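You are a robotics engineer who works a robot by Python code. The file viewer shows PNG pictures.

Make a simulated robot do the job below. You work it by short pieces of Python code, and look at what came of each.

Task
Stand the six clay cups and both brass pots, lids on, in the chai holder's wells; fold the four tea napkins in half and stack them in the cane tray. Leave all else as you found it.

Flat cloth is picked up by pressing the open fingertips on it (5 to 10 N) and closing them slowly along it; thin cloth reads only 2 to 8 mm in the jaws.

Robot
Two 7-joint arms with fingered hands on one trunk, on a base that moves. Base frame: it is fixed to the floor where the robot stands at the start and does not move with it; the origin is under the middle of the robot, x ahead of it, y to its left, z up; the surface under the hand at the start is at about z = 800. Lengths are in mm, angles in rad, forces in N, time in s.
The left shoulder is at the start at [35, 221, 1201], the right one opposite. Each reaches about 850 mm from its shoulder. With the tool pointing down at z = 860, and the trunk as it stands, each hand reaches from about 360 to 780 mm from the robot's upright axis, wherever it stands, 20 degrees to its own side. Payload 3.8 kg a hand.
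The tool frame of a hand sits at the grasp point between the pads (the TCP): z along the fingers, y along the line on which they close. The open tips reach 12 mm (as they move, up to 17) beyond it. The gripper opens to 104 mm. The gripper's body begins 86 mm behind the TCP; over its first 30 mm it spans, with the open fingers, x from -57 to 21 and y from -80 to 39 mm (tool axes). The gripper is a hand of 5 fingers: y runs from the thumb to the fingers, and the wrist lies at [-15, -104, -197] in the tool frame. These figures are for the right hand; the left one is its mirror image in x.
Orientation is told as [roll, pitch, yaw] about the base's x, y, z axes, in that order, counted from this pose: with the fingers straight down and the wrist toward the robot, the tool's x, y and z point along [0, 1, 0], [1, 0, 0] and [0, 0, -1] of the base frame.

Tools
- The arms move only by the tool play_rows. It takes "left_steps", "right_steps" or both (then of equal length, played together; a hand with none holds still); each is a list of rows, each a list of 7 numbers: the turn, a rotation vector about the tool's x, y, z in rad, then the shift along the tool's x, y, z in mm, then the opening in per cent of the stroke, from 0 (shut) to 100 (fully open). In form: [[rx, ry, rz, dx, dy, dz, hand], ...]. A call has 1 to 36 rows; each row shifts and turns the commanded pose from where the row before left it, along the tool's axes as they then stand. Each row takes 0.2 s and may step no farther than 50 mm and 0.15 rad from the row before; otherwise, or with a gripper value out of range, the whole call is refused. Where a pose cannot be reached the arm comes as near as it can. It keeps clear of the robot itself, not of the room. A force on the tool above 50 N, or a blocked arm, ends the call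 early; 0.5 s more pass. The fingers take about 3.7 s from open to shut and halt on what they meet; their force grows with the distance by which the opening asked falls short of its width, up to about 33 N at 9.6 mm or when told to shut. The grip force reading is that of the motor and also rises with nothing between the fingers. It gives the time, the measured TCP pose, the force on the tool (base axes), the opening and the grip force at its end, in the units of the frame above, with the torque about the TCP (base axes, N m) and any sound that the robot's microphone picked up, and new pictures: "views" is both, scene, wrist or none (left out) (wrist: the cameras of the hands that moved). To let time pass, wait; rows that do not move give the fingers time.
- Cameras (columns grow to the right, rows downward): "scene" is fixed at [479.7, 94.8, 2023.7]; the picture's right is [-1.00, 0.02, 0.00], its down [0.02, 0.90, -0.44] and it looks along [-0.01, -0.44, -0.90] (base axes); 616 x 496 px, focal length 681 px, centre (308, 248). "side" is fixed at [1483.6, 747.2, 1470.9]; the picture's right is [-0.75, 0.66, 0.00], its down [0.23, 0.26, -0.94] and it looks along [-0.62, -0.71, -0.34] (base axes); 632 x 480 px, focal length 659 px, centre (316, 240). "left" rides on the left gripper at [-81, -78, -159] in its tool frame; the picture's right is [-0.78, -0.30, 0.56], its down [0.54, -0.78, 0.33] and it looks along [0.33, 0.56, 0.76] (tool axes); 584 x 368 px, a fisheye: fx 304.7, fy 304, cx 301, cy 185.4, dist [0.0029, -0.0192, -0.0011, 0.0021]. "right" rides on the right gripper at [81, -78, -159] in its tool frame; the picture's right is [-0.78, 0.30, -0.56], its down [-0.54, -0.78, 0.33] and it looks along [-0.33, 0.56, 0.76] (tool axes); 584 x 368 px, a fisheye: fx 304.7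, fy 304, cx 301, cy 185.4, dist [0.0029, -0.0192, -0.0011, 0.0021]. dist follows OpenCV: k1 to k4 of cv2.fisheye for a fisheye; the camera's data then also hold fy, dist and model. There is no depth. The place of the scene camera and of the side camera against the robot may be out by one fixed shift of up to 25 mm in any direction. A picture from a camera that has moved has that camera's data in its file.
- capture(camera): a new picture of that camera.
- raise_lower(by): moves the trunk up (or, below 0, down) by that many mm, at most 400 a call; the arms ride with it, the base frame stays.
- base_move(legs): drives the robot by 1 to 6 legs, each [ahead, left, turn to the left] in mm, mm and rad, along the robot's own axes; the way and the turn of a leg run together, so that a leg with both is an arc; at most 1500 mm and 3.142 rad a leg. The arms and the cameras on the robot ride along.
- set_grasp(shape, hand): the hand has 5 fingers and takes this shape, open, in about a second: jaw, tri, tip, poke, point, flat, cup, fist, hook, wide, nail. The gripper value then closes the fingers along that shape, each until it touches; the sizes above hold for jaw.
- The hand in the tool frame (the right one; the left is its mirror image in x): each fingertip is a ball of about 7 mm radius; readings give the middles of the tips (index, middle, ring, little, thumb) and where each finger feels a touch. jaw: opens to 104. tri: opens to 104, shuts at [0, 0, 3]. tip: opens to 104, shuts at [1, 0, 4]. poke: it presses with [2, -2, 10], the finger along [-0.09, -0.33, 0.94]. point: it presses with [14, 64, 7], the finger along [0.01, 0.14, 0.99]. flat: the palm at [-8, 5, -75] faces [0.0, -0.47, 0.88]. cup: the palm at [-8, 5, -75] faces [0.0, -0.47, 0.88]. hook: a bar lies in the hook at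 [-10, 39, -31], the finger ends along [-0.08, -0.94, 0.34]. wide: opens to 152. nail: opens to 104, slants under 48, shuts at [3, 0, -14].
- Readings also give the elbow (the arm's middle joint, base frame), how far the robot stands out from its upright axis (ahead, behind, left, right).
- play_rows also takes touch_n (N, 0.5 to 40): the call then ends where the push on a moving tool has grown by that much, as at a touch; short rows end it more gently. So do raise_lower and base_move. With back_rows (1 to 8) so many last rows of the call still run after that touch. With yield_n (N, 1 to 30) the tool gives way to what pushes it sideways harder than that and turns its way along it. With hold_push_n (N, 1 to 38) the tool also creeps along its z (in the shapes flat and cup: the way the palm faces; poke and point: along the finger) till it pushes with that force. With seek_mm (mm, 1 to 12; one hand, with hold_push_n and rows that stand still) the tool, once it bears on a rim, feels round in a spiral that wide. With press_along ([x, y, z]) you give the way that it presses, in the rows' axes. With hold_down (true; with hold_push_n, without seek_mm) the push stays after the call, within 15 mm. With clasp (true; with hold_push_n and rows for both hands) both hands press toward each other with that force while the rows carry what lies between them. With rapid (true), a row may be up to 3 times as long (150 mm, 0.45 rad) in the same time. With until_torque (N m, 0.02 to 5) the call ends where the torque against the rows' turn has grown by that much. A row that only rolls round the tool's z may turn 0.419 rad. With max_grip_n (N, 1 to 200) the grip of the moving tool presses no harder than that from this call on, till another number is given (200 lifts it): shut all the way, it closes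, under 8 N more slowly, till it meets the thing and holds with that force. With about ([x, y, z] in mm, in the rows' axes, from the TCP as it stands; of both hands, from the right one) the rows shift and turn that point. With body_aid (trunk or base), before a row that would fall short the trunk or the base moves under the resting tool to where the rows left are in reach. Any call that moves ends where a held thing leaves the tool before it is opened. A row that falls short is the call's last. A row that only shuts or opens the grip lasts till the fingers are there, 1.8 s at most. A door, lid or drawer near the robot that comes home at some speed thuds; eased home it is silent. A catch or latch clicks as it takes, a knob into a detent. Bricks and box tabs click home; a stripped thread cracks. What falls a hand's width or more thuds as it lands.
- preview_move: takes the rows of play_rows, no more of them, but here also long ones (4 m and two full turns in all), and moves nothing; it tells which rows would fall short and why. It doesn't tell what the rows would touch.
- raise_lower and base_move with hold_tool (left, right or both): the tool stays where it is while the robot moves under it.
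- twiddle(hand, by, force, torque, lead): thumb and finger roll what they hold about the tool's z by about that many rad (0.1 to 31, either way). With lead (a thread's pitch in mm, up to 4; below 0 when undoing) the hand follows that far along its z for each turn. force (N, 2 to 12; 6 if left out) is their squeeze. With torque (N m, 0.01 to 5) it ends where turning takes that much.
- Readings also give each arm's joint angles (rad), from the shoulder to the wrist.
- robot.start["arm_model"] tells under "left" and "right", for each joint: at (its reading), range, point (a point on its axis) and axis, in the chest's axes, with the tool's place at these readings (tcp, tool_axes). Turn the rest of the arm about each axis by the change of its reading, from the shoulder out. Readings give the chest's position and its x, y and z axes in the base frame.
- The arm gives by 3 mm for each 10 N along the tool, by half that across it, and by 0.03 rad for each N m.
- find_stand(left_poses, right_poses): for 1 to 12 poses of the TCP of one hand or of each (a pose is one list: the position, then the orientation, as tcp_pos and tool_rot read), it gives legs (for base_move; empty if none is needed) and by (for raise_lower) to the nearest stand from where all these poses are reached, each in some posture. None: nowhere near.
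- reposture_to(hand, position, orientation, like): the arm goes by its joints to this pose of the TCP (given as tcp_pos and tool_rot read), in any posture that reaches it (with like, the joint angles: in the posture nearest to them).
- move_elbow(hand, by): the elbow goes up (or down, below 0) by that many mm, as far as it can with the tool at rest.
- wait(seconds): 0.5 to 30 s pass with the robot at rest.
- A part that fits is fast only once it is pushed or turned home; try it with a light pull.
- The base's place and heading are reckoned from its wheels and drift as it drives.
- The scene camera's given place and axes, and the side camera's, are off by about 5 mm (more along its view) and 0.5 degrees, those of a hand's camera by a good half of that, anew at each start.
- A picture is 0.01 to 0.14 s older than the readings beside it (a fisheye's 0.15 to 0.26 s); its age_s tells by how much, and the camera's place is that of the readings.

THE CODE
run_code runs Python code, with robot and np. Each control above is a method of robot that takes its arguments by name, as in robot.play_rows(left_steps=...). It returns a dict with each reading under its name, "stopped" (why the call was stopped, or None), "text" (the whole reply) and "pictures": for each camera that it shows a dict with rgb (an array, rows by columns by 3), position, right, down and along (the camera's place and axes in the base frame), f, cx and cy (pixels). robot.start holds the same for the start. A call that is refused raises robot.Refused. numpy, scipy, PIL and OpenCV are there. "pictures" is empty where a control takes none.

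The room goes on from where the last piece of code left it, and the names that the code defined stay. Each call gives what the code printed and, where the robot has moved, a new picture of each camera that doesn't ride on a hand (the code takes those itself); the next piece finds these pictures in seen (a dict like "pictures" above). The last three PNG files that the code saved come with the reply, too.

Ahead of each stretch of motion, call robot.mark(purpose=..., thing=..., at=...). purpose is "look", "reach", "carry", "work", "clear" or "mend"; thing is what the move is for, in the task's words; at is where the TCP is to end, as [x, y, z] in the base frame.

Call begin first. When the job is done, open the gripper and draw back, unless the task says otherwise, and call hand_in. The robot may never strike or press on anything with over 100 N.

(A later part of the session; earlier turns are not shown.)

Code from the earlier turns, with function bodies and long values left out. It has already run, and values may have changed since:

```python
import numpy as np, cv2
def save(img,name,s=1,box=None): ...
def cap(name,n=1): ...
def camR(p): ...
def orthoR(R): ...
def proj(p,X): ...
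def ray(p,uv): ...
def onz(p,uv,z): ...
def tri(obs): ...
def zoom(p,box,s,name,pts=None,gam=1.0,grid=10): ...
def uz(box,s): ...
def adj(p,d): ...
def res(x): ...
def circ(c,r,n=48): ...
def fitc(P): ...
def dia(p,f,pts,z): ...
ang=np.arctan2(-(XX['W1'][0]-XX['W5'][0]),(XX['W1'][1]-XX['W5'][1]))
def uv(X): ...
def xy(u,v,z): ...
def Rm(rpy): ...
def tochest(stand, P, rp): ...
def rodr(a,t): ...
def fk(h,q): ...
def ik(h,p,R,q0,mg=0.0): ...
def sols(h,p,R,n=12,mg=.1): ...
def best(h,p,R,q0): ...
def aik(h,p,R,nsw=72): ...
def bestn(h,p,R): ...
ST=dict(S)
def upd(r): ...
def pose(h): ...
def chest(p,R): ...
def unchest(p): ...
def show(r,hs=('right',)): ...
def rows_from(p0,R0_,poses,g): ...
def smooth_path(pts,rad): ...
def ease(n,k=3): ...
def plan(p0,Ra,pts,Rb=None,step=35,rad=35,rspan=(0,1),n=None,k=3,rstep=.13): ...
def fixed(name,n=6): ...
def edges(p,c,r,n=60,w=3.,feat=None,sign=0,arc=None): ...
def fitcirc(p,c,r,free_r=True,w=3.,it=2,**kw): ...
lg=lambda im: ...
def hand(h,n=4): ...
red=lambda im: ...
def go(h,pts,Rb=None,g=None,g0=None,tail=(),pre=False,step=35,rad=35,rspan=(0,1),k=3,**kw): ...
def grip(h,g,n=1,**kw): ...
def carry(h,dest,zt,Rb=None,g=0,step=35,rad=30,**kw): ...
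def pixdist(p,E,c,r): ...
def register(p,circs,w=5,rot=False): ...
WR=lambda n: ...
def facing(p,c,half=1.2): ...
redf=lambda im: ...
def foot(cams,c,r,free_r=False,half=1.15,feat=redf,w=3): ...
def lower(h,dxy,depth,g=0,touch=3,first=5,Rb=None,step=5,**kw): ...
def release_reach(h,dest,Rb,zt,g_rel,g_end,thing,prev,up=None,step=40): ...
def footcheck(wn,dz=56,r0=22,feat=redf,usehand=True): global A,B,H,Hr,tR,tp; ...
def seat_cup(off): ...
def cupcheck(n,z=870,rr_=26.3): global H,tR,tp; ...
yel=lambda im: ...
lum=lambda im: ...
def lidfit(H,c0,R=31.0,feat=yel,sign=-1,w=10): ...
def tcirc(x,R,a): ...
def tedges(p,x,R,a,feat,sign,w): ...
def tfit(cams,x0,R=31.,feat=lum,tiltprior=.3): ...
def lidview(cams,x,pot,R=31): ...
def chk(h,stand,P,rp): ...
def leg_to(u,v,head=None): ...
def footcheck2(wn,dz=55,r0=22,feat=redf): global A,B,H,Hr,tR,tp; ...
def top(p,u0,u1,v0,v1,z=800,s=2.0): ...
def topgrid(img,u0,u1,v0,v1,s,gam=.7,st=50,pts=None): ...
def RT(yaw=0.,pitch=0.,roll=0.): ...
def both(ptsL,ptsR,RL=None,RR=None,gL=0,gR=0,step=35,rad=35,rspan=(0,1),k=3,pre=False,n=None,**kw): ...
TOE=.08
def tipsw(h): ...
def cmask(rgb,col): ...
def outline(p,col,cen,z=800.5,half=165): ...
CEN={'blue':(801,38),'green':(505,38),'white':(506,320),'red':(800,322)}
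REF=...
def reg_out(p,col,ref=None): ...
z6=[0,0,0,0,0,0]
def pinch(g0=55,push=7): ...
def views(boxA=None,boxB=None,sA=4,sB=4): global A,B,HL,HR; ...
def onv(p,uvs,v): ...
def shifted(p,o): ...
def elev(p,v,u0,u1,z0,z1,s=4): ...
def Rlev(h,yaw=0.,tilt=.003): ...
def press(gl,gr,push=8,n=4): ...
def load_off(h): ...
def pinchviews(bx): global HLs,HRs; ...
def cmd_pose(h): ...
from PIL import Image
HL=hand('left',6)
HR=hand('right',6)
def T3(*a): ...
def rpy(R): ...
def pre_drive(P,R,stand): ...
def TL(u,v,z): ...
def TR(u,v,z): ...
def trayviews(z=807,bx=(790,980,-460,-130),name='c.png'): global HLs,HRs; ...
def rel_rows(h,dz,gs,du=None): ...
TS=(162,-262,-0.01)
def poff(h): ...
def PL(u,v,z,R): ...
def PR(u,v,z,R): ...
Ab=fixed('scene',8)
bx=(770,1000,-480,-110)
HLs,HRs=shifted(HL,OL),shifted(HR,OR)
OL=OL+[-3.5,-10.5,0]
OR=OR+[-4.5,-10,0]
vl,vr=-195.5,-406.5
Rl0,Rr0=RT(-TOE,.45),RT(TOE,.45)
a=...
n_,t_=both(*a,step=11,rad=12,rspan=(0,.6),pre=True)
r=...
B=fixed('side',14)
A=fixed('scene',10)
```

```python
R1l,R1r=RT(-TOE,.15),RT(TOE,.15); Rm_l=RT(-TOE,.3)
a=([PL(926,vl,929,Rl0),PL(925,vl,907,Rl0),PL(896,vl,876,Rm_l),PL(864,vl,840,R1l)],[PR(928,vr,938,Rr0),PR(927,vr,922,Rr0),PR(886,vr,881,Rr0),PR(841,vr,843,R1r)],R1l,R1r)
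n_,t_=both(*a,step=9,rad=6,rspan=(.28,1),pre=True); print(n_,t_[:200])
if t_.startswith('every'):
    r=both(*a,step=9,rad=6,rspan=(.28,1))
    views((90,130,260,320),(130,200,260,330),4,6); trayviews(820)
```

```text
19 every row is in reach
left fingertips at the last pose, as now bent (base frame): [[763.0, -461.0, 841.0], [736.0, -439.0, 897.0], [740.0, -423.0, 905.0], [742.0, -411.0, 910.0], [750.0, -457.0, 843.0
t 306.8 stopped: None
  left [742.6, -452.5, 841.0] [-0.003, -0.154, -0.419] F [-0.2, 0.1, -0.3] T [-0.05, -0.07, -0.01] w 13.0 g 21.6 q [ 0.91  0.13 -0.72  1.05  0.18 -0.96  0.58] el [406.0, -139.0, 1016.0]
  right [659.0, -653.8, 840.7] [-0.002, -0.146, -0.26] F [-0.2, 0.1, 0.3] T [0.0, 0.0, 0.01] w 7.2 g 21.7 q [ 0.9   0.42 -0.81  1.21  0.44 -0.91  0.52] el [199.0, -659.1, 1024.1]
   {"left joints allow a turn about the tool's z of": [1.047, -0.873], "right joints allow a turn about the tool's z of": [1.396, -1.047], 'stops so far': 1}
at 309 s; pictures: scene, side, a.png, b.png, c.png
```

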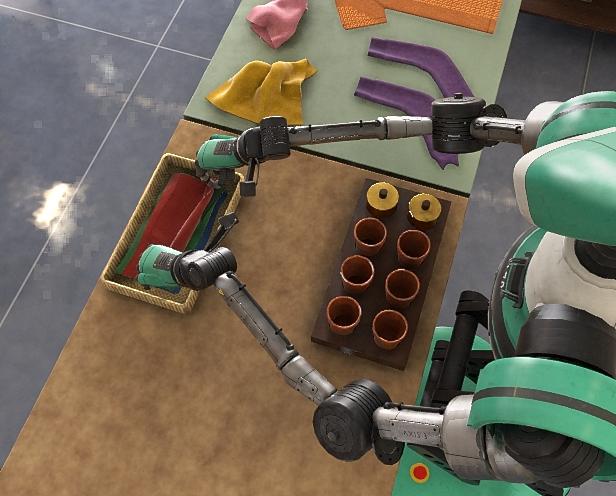

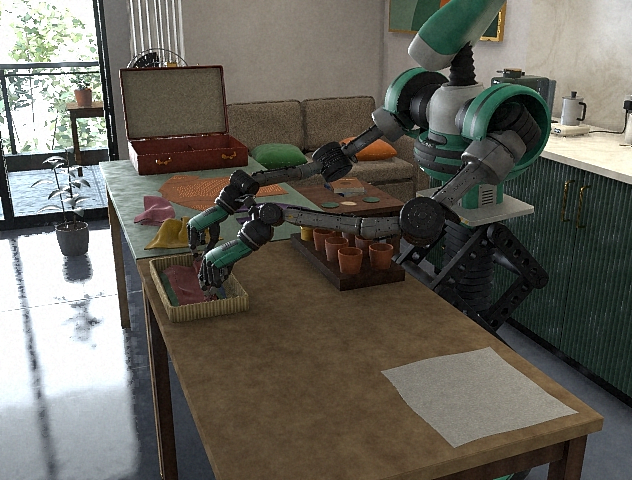

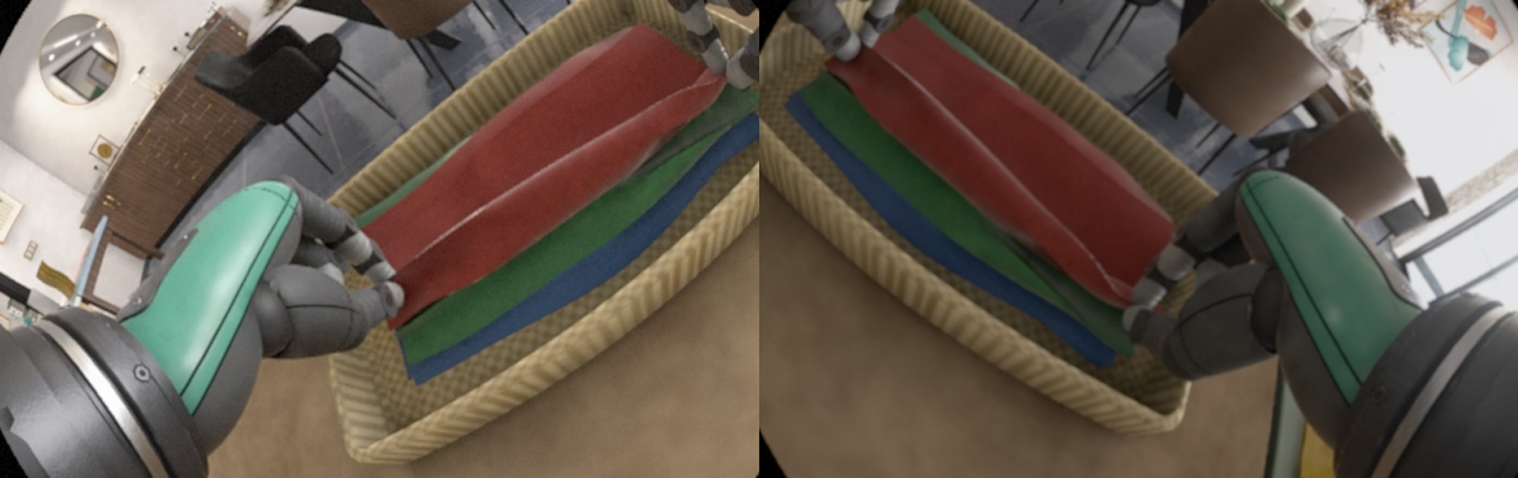

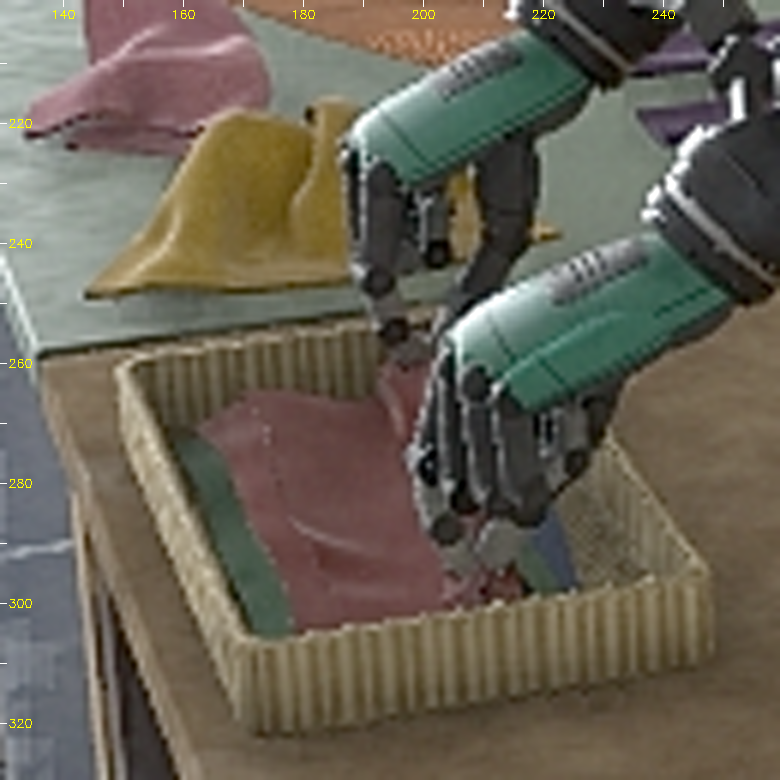

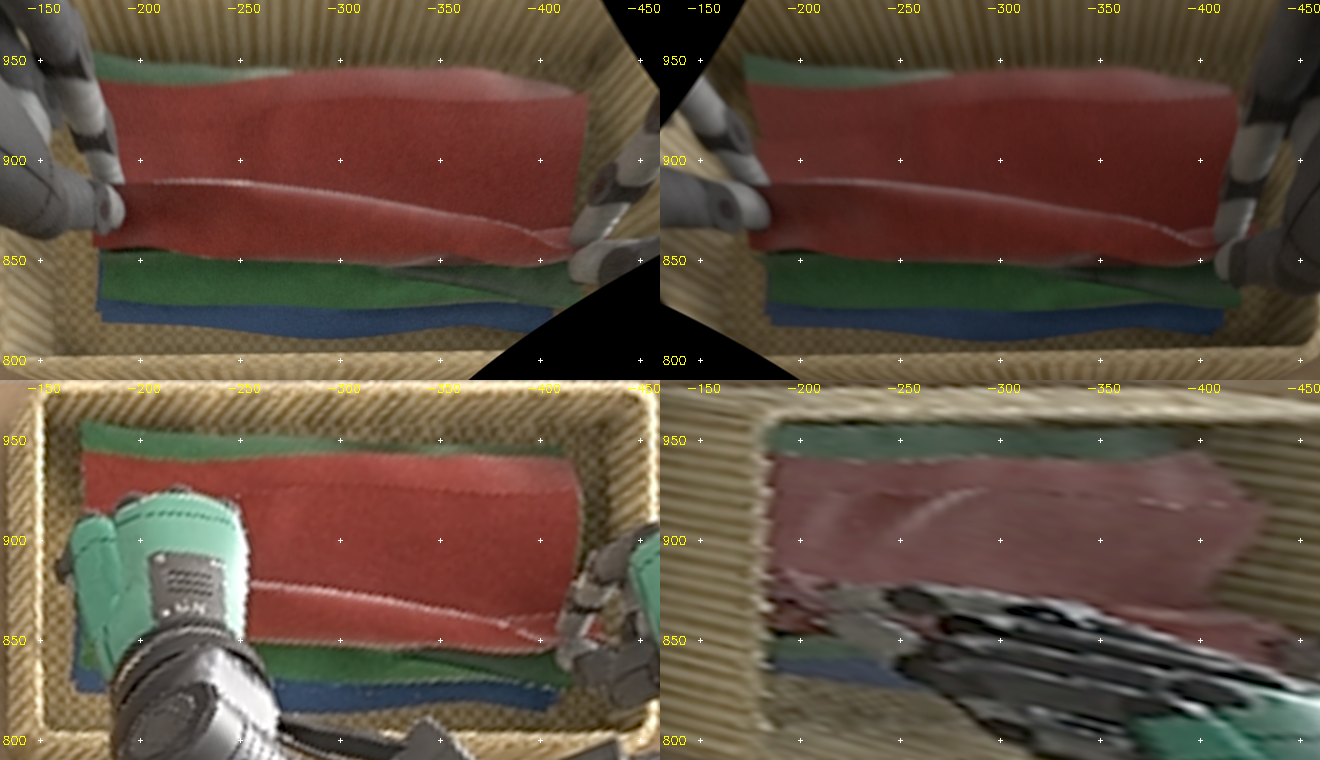

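```python
robot.mark(purpose='clear',thing='red tea napkin',at=[float(x) for x in xy(845,-300,895)])
dz=[0,0,.5,1,2,6,12,15,15]; gs=[26]*9
r=upd(robot.play_rows(left_steps=rel_rows('left',dz,gs,[0,0,0,0,0,0,0,0,0]),right_steps=rel_rows('right',dz,gs,[0,0,0,-1,-1,0,0,0,0]))); show(r,('left','right'))
views((90,130,260,320),(130,200,260,330),4,6); trayviews(822)
```

```text
t 311.9 stopped: None
  left [742.2, -452.6, 892.5] [-0.004, -0.155, -0.42] F [-0.2, 0.3, 0.0] T [-0.04, -0.03, -0.02] w 28.5 g 0.1 q [ 0.94  0.14 -0.7   1.15  0.21 -1.08  0.55] el [414.1, -136.0, 1025.8]
  right [657.2, -653.2, 892.2] [0.0, -0.148, -0.261] F [0.0, -0.1, -0.4] T [0.0, -0.04, -0.01] w 28.2 g 0.2 q [ 0.94  0.45 -0.78  1.32  0.47 -1.03  0.51] el [200.1, -670.1, 1036.1]
   {"left joints allow a turn about the tool's z of": [1.222, -1.047], "right joints allow a turn about the tool's z of": [1.571, -1.222], 'stops so far': 1}
at 312 s; pictures: scene, side, a.png, b.png, c.png
```

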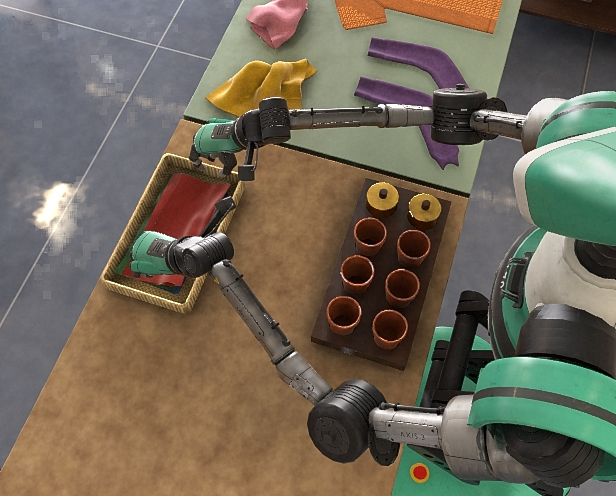

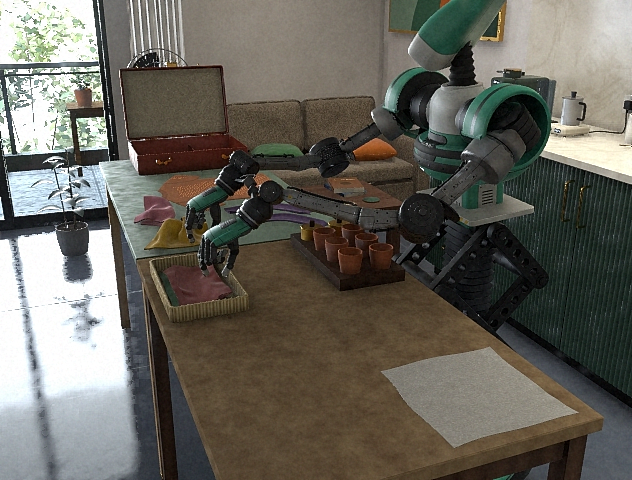

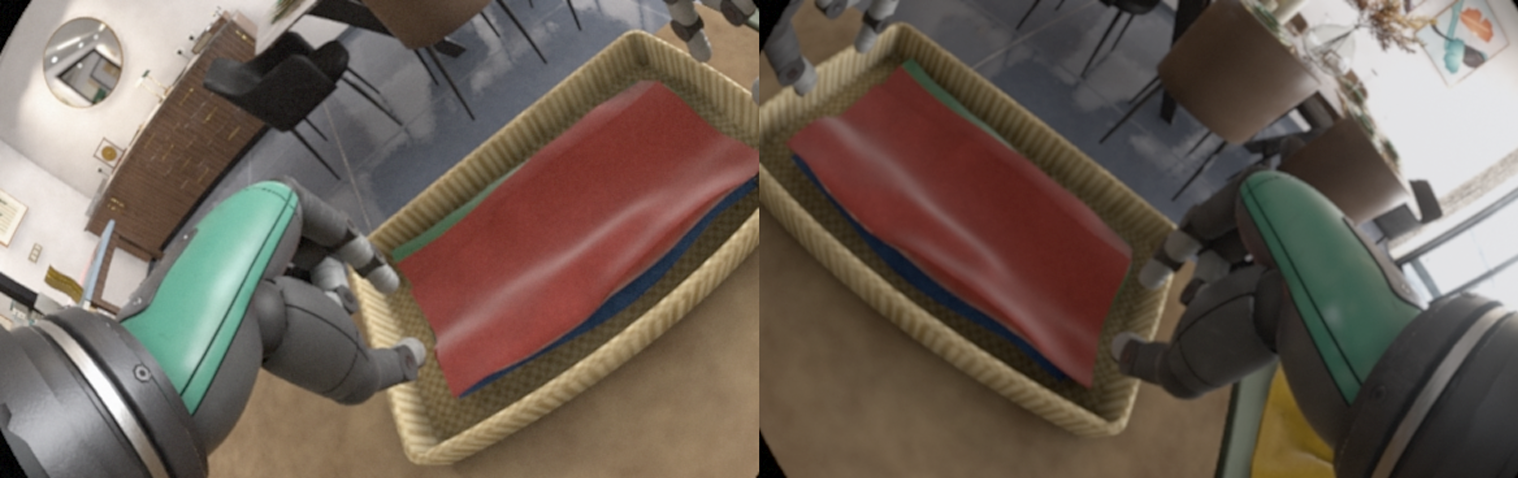

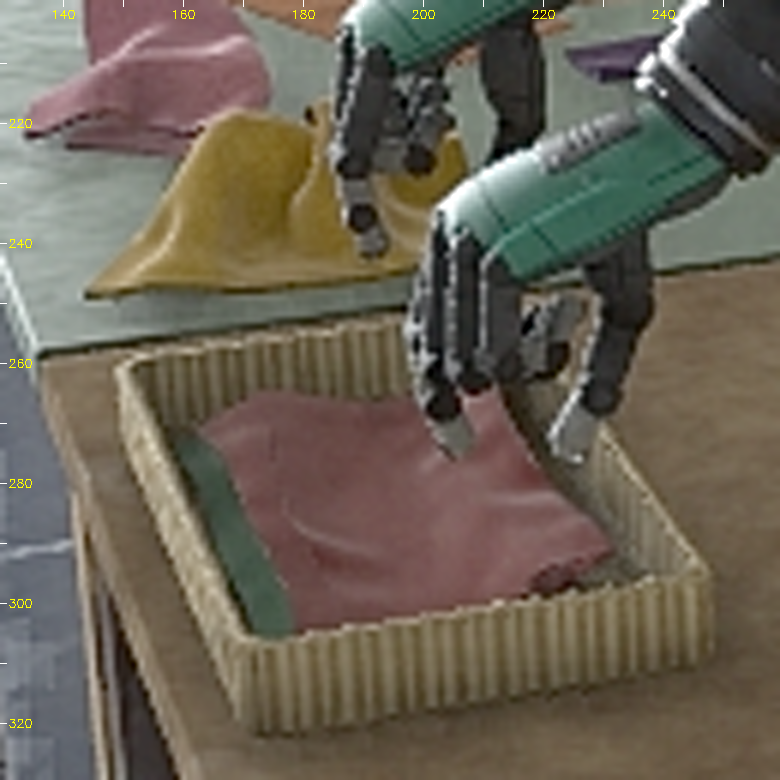

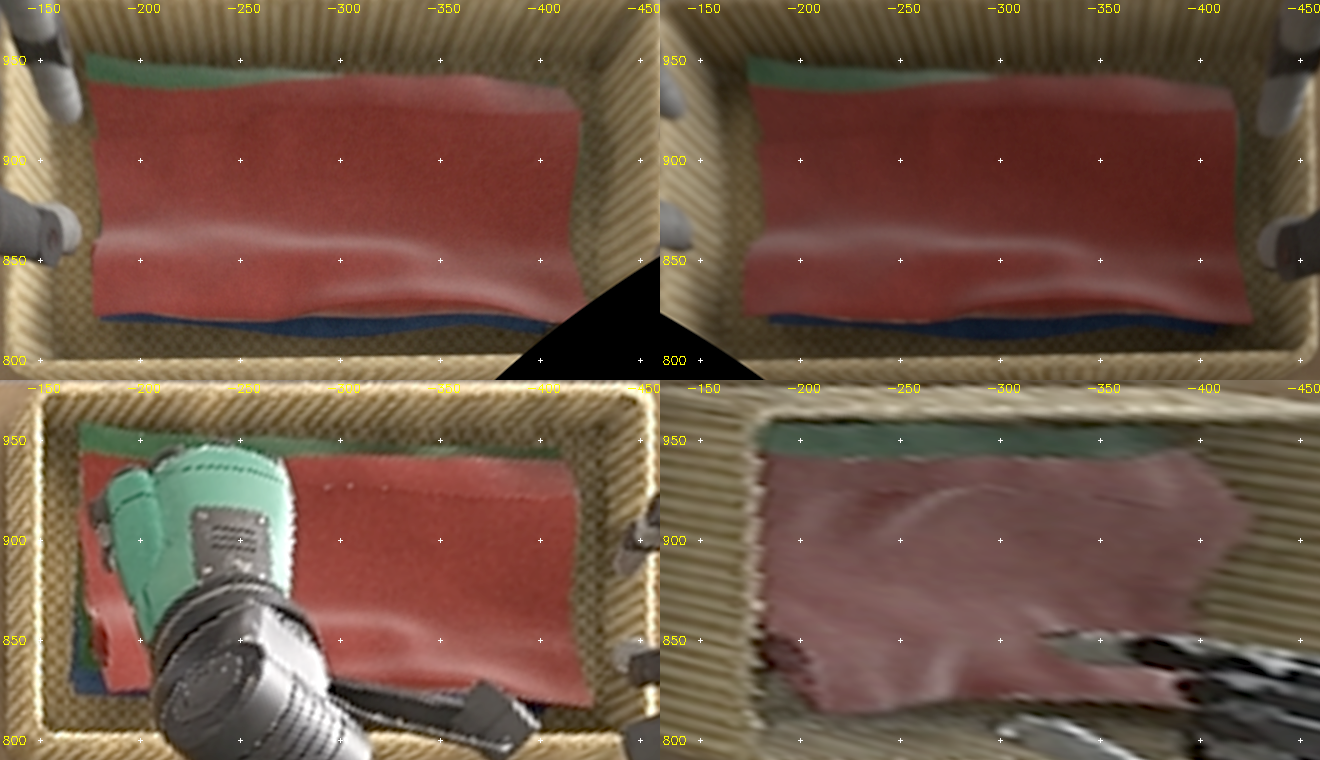

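```python
_cm=cmask
def cmask(im,col):
    if col!='white': return _cm(im,col)
    f=cv2.GaussianBlur(im.astype(np.float32),(0,0),1); s=f.sum(-1)+1e-3
    return (f[...,2]/s>WTH)&(s>WS)
B=fixed('side',12); CEN['white']=(505,322)
im=top(B,340,670,157,487,z=799,s=2).astype(float); 
for nm,(y,x) in dict(cloth=(330,330),table=(30,330),table2=(330,640)).items():
    c=im[y-5:y+5,x-5:x+5].mean((0,1)); print(nm,c.round(0),c[2]/c.sum(),c.sum())
WTH=0.285; WS=200
o=outline(B,'white',CEN['white'],799); print(o.min(0),o.max(0))
for v_ in (215,230,320,410,428):
    k=abs(o[:,1]-v_)<1.5; print(v_,np.round([o[k,0].min(),o[k,0].max()],1) if k.any() else None)
for u_ in (475,515,555):
    k=abs(o[:,0]-u_)<1.5; print('u',u_,np.round([o[k,1].min(),o[k,1].max()],1) if k.any() else None)
bx=(340,670,157,487)
Image.fromarray(topgrid(top(B,*bx,z=799,s=2),*bx,2,pts=o[::25])).save('a.png')
```

```text
cloth [139. 135. 124.] 0.3123679178826607 397.48
table [93. 75. 53.] 0.24064219356002525 221.74
table2 [95. 77. 54.] 0.23902094194574533 226.34
[376.5 195. ] [640. 452.]
215 [382. 633.]
230 [384.  632.5]
320 [385. 640.]
410 [382.5 631.5]
428 [380.5 631. ]
u 475 [198.5 449.5]
u 515 [195.5 448.5]
u 555 [197. 446.]
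at 312 s; pictures: a.png
```

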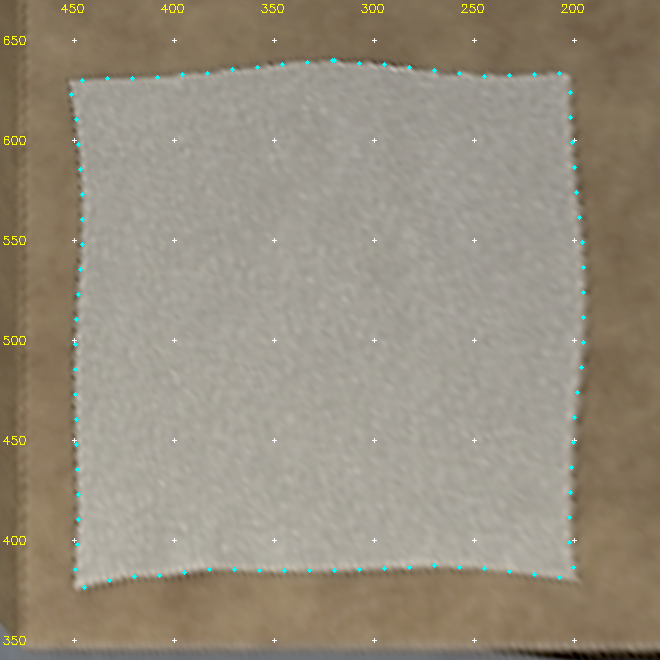

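```python
REF['white']=o
WS_=(60,318,0.0); WL=np.array([517,429.5]); WR=np.array([518.5,215.]); wy=0.0
pl,Rl=pre_drive(xy(WL[0]+5,WL[1],945),RT(wy-TOE,0),WS_); pr,Rr=pre_drive(xy(WR[0]+5,WR[1],945),RT(wy+TOE,0),WS_)
print(uv(pl),uv(pr))
ml=xy(uv(pl)[0]+130,uv(pl)[1]-30,948); mr=xy(uv(pr)[0]+130,uv(pr)[1]-30,948)
n_,t_=both([ml,pl],[mr,pr],Rl,Rr,60,60,step=35,rad=60,pre=True); print(n_,t_[:100])
robot.mark(purpose='reach',thing='white tea napkin',at=[float(x) for x in xy(518,322,812)])
r=both([ml,pl],[mr,pr],Rl,Rr,60,60,step=35,rad=60)
if not r['stopped']:
    r=upd(robot.base_move(legs=[leg_to(WS_[0],WS_[1],ang+WS_[2])])); show(r,('left','right')); print(r['robot x, y, heading'],uv(np.r_[r['robot x, y, heading'][:2],0]))
    print(uv(pose('left')[0]),uv(pose('right')[0]))
views((90,130,260,320),(130,220,260,330),4,6)
for h,p_ in (('left',HL),('right',HR)):
    try: print(h,reg_out(p_,'white'))
    except Exception as e: print(h,e)
print(OL,OR)
```

```text
[ 626.614 -128.196  945.   ] [ 624.568 -342.691  945.   ]
9 every row is in reach
left fingertips at the last pose, as now bent (base frame): [[567.0, -339.0, 9
t 314.5 stopped: None
  left [547.8, -329.9, 945.1] [0.0, -0.003, -0.438] F [-0.4, 0.0, -0.1] T [0.0, -0.06, 0.0] w 62.0 g 0.1 q [ 0.55  0.51 -0.58  2.18  0.35 -1.68  0.69] el [361.1, -5.0, 976.0]
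  right [474.3, -531.0, 944.8] [-0.003, -0.005, -0.278] F [-0.2, 0.1, -0.6] T [-0.02, -0.05, -0.02] w 62.0 g 0.1 q [ 0.71  0.66 -0.76  2.18  0.46 -1.62  0.87] el [126.9, -700.3, 1015.0]
   {"left joints allow a turn about the tool's z of": [3.84, -0.524], "right joints allow a turn about the tool's z of": [0.524, -3.84], 'stops so far': 1}
t 318.2 stopped: None
  left [634.5, 233.8, 944.4] [0.002, 0.0, -0.424] F [-0.1, 0.1, 0.1] T [0.01, 0.0, 0.0] w 62.0 g 0.1 q [ 0.56  0.51 -0.58  2.18  0.35 -1.69  0.68] el [443.0, 555.2, 977.1]
  right [564.3, 31.7, 944.7] [-0.005, -0.003, -0.262] F [-0.3, -0.1, -0.3] T [0.01, -0.08, 0.02] w 62.0 g 0.1 q [ 0.71  0.66 -0.76  2.17  0.47 -1.62  0.87] el [218.9, -143.1, 1015.8]
   {'stops so far': 1}
[161.1, 281.3, -0.338] [ 57.918 318.949   0.   ]
[520.005 432.259 944.4  ] [521.322 218.318 944.7  ]
left (array([ 7.081, -9.491, -0.168]), 0.5196833671547163, 469)
right (array([10.866, -6.264,  3.745]), 0.8175334544174708, 383)
[ -1.8 -15.5  -3.3] [  0.8 -11.1   2.1]
at 318 s; pictures: scene, side, a.png, b.png, c.png
```

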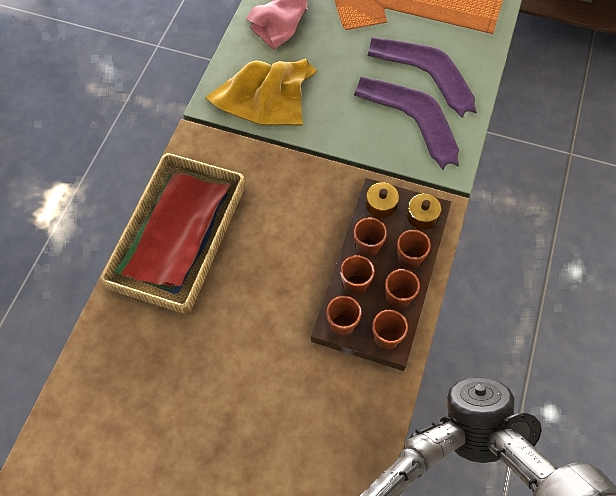

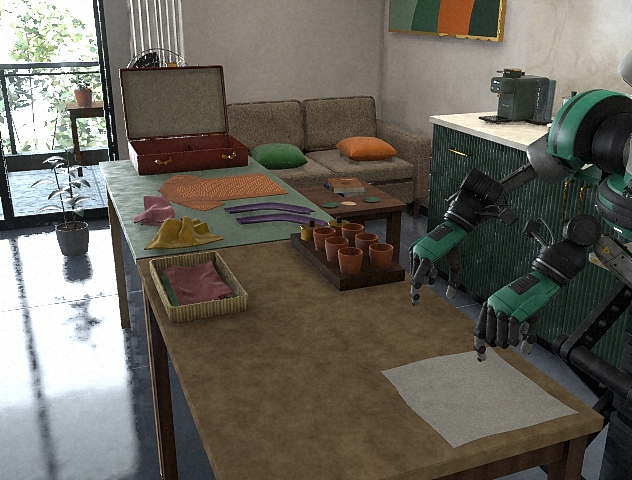

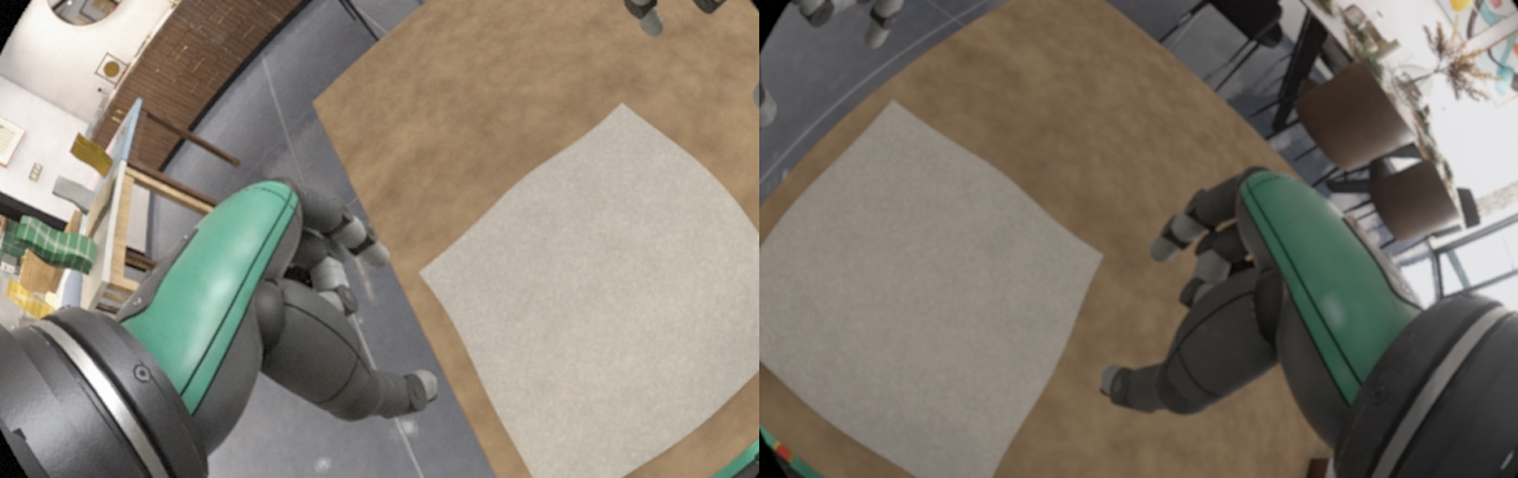

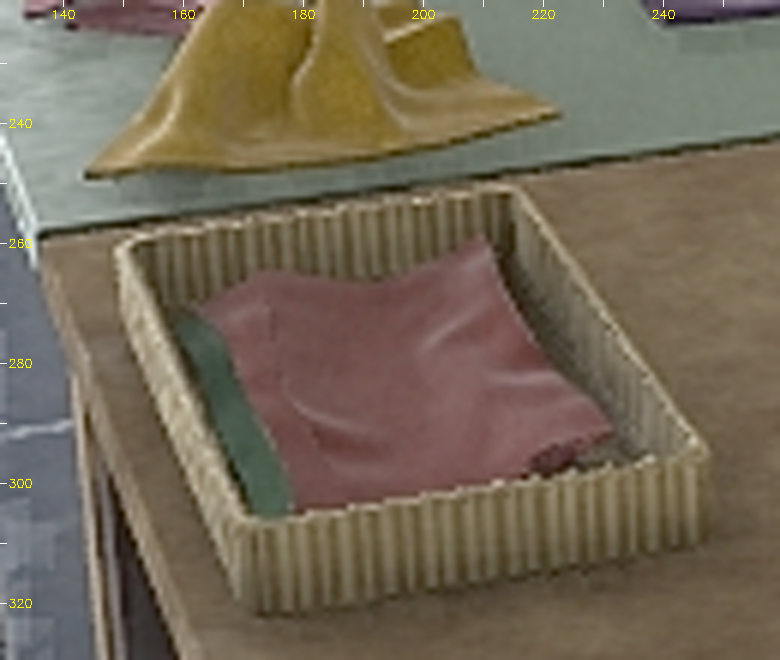

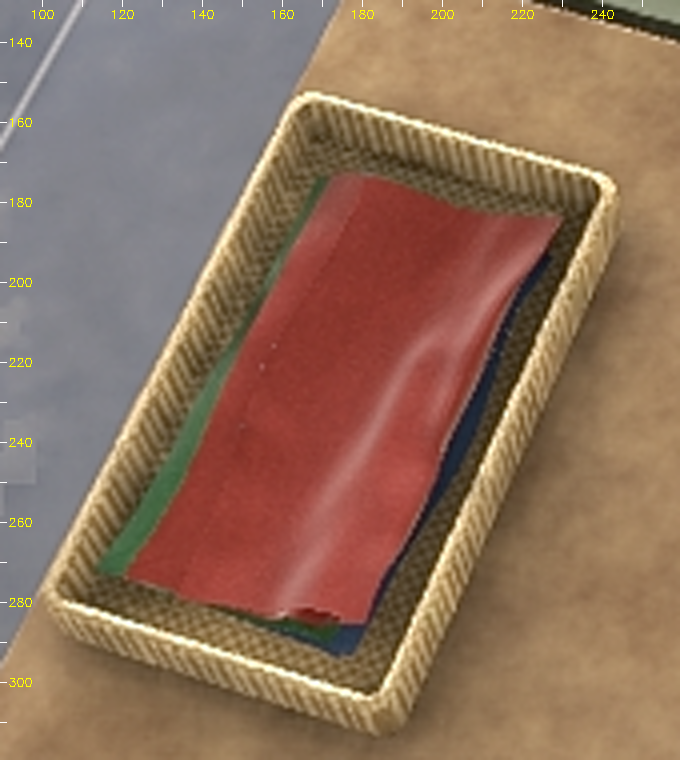

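```python
OL=np.array([7.5,-9.8,-2.6]); OR=np.array([11.0,-6.0,2.2])
HLs,HRs=shifted(HL,OL),shifted(HR,OR)
bx=(340,670,157,487)
Image.fromarray(np.hstack([topgrid(top(p_,*bx,z=799,s=2),*bx,2,pts=REF['white'][::25]) for p_ in (HLs,HRs)])).save('b.png')
r=both([TL(*WL,850),TL(*WL,816)],[TR(*WR,850),TR(*WR,816)],RT(wy-TOE,-.004),RT(wy+TOE,-.006),60,60,step=22,rad=20)
T0={h:np.array(ST[h+'_ft_torque']) for h in ('left','right')}
if not r['stopped']:
    robot.mark(purpose='work',thing='white tea napkin',at=[float(x) for x in xy(518,322,811)])
    r=press(60,60,7.5,5)
    print(uv(tipsw('left'))[[0,4]]+OL,uv(tipsw('right'))[[0,4]]+OR)
pinchviews((350,670,160,480))
```

```text
t 320.7 stopped: None
  left [626.4, 243.2, 818.5] [0.004, -0.001, -0.422] F [-0.4, 0.4, 0.0] T [-0.05, -0.04, -0.01] w 62.0 g 0.1 q [ 0.31  0.57 -0.66  2.05  0.18 -1.34  0.72] el [389.8, 587.9, 956.8]
  right [551.3, 37.5, 814.2] [0.002, 0.009, -0.26] F [-0.3, -0.2, -0.4] T [0.02, -0.07, 0.02] w 62.0 g 0.1 q [ 0.49  0.68 -0.88  2.04  0.24 -1.32  0.93] el [173.0, -130.2, 985.0]
   {"left joints allow a turn about the tool's z of": [3.84, -1.396], "right joints allow a turn about the tool's z of": [1.047, -3.84], 'stops so far': 1}
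t 322.2 stopped: None
  left [626.9, 243.4, 814.0] [-0.002, -0.01, -0.422] F [-0.8, 1.6, 8.2] T [-0.15, -0.25, -0.04] w 62.5 g 0.0 q [ 0.3   0.57 -0.66  2.04  0.17 -1.31  0.73] el [388.1, 588.9, 956.1]
  right [551.7, 38.0, 811.1] [0.004, 0.002, -0.262] F [0.0, -1.2, 8.1] T [0.06, 0.11, -0.02] w 62.0 g 0.0 q [ 0.48  0.67 -0.88  2.03  0.23 -1.31  0.93] el [172.1, -128.9, 984.2]
   {'left_mean force': [-0.62, 0.97, 4.91], 'right_mean force': [-0.56, -0.58, 5.78], 'right_touch': [[3.2, 42.1, 12.0], None, None, None, None], "left joints allow a turn about the tool's z of": [3.84, -1.396], "right joints allow a turn about the tool's z of": [1.396, -3.84], 'stops so far': 1}
load centres [-2. 30.] [  1. -23.]
[[554.843 425.882 808.178]
 [477.29  433.323 807.997]] [[556.638 216.774 809.422]
 [479.362 210.897 809.978]]
at 322 s; pictures: scene, side, b.png, a.png, c.png
```

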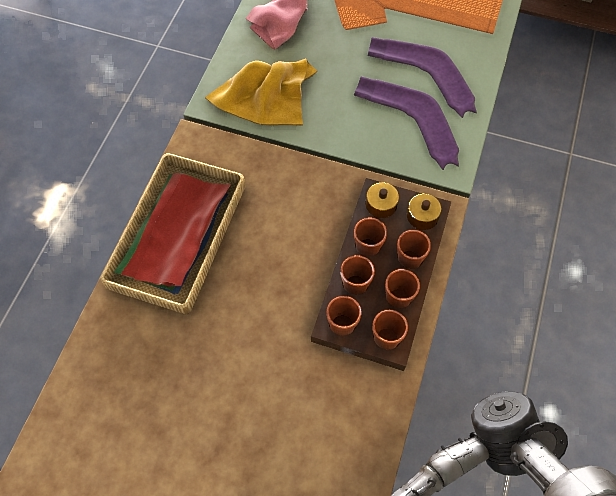

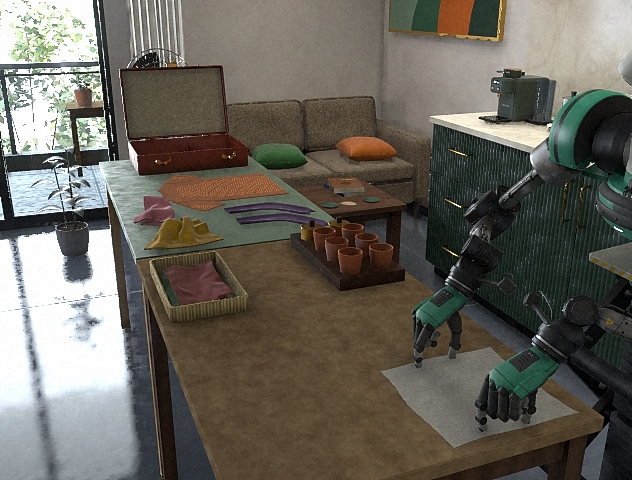

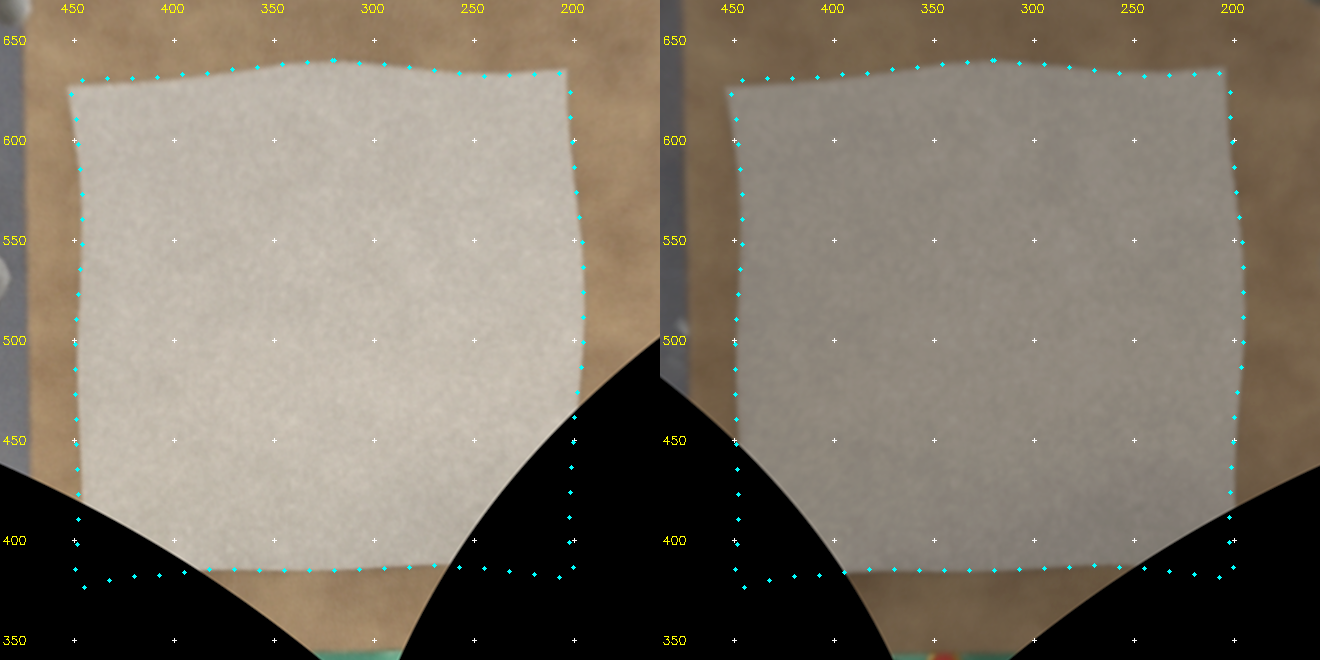

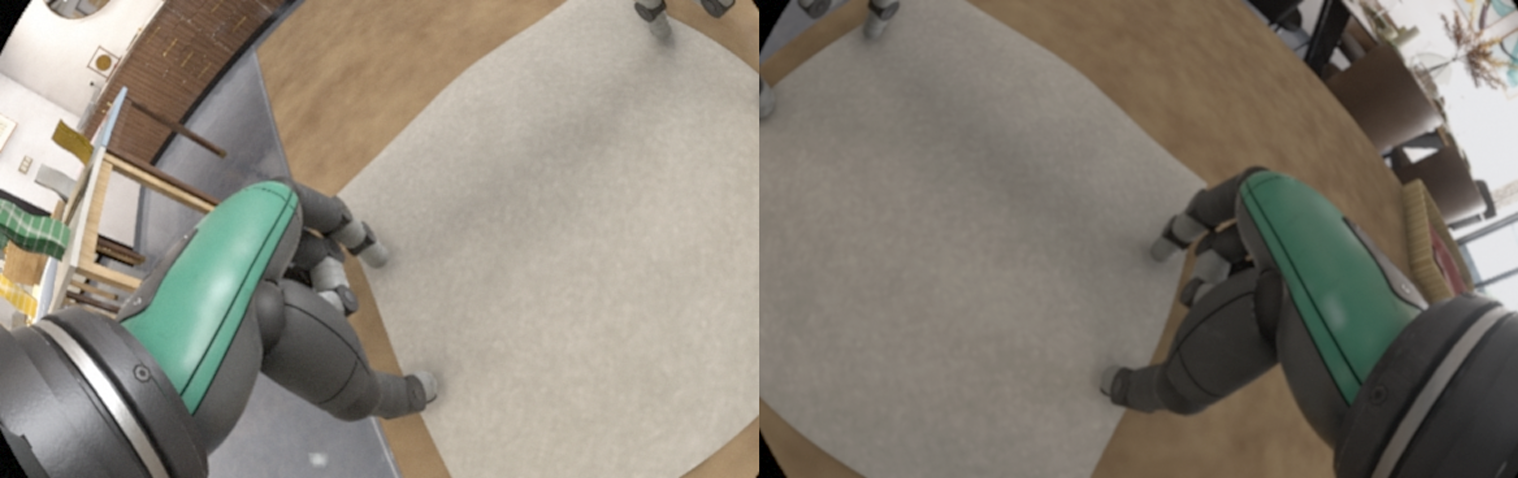

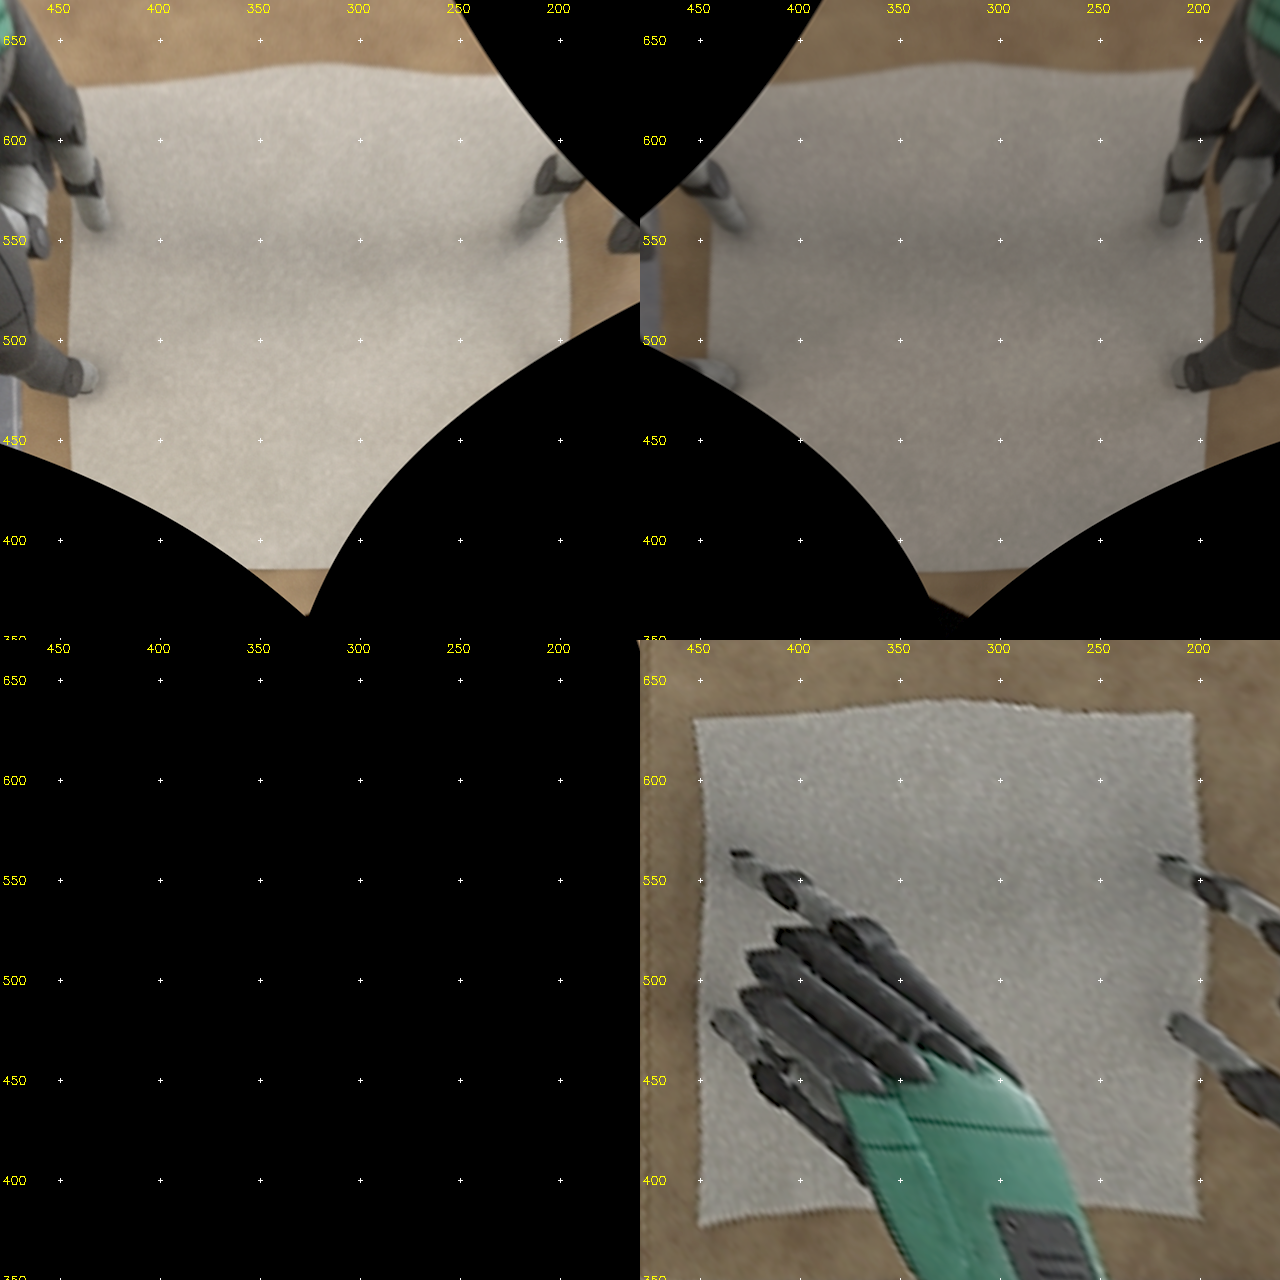

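```python
L=[[-0.007,0,0,0,0,0,60.],z6+[60.]]+[z6+[0.]]*4; R_=[[0.010,0,0,0,0,0,60.],z6+[60.]]+[z6+[0.]]*4
r=upd(robot.play_rows(left_steps=L,right_steps=R_,hold_push_n=7,max_grip_n=22)); show(r,('left','right'))
print(uv(tipsw('left'))[[0,4]]+OL,uv(tipsw('right'))[[0,4]]+OR)
pinchviews((350,670,160,480))
zoom(B,(370,320,590,460),5,'b.png',gam=.8)
```

```text
t 324.9 stopped: None
  left [626.4, 243.2, 813.2] [-0.003, -0.007, -0.423] F [0.5, -2.0, 8.5] T [0.03, 0.16, 0.01] w 6.2 g 21.8 q [ 0.3   0.57 -0.66  2.04  0.18 -1.31  0.73] el [388.1, 588.9, 956.1]
  right [551.0, 38.8, 809.9] [0.005, 0.012, -0.26] F [-2.4, 1.5, 8.7] T [-0.03, 0.05, -0.04] w 8.0 g 22.0 q [ 0.49  0.67 -0.88  2.02  0.24 -1.31  0.92] el [173.2, -127.9, 984.0]
   {'left_mean force': [-0.97, 0.48, 6.56], 'left_touch': [None, None, None, None, [-1.4, -14.0, 11.0]], 'right_mean force': [-2.22, 0.66, 6.39], "left joints allow a turn about the tool's z of": [3.84, -1.396], "right joints allow a turn about the tool's z of": [1.396, -3.84], 'stops so far': 1}
[[518.904 425.724 810.025]
 [506.455 430.361 808.425]] [[522.395 217.285 810.649]
 [509.49  215.544 810.402]]
at 325 s; pictures: scene, side, a.png, c.png, b.png
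```

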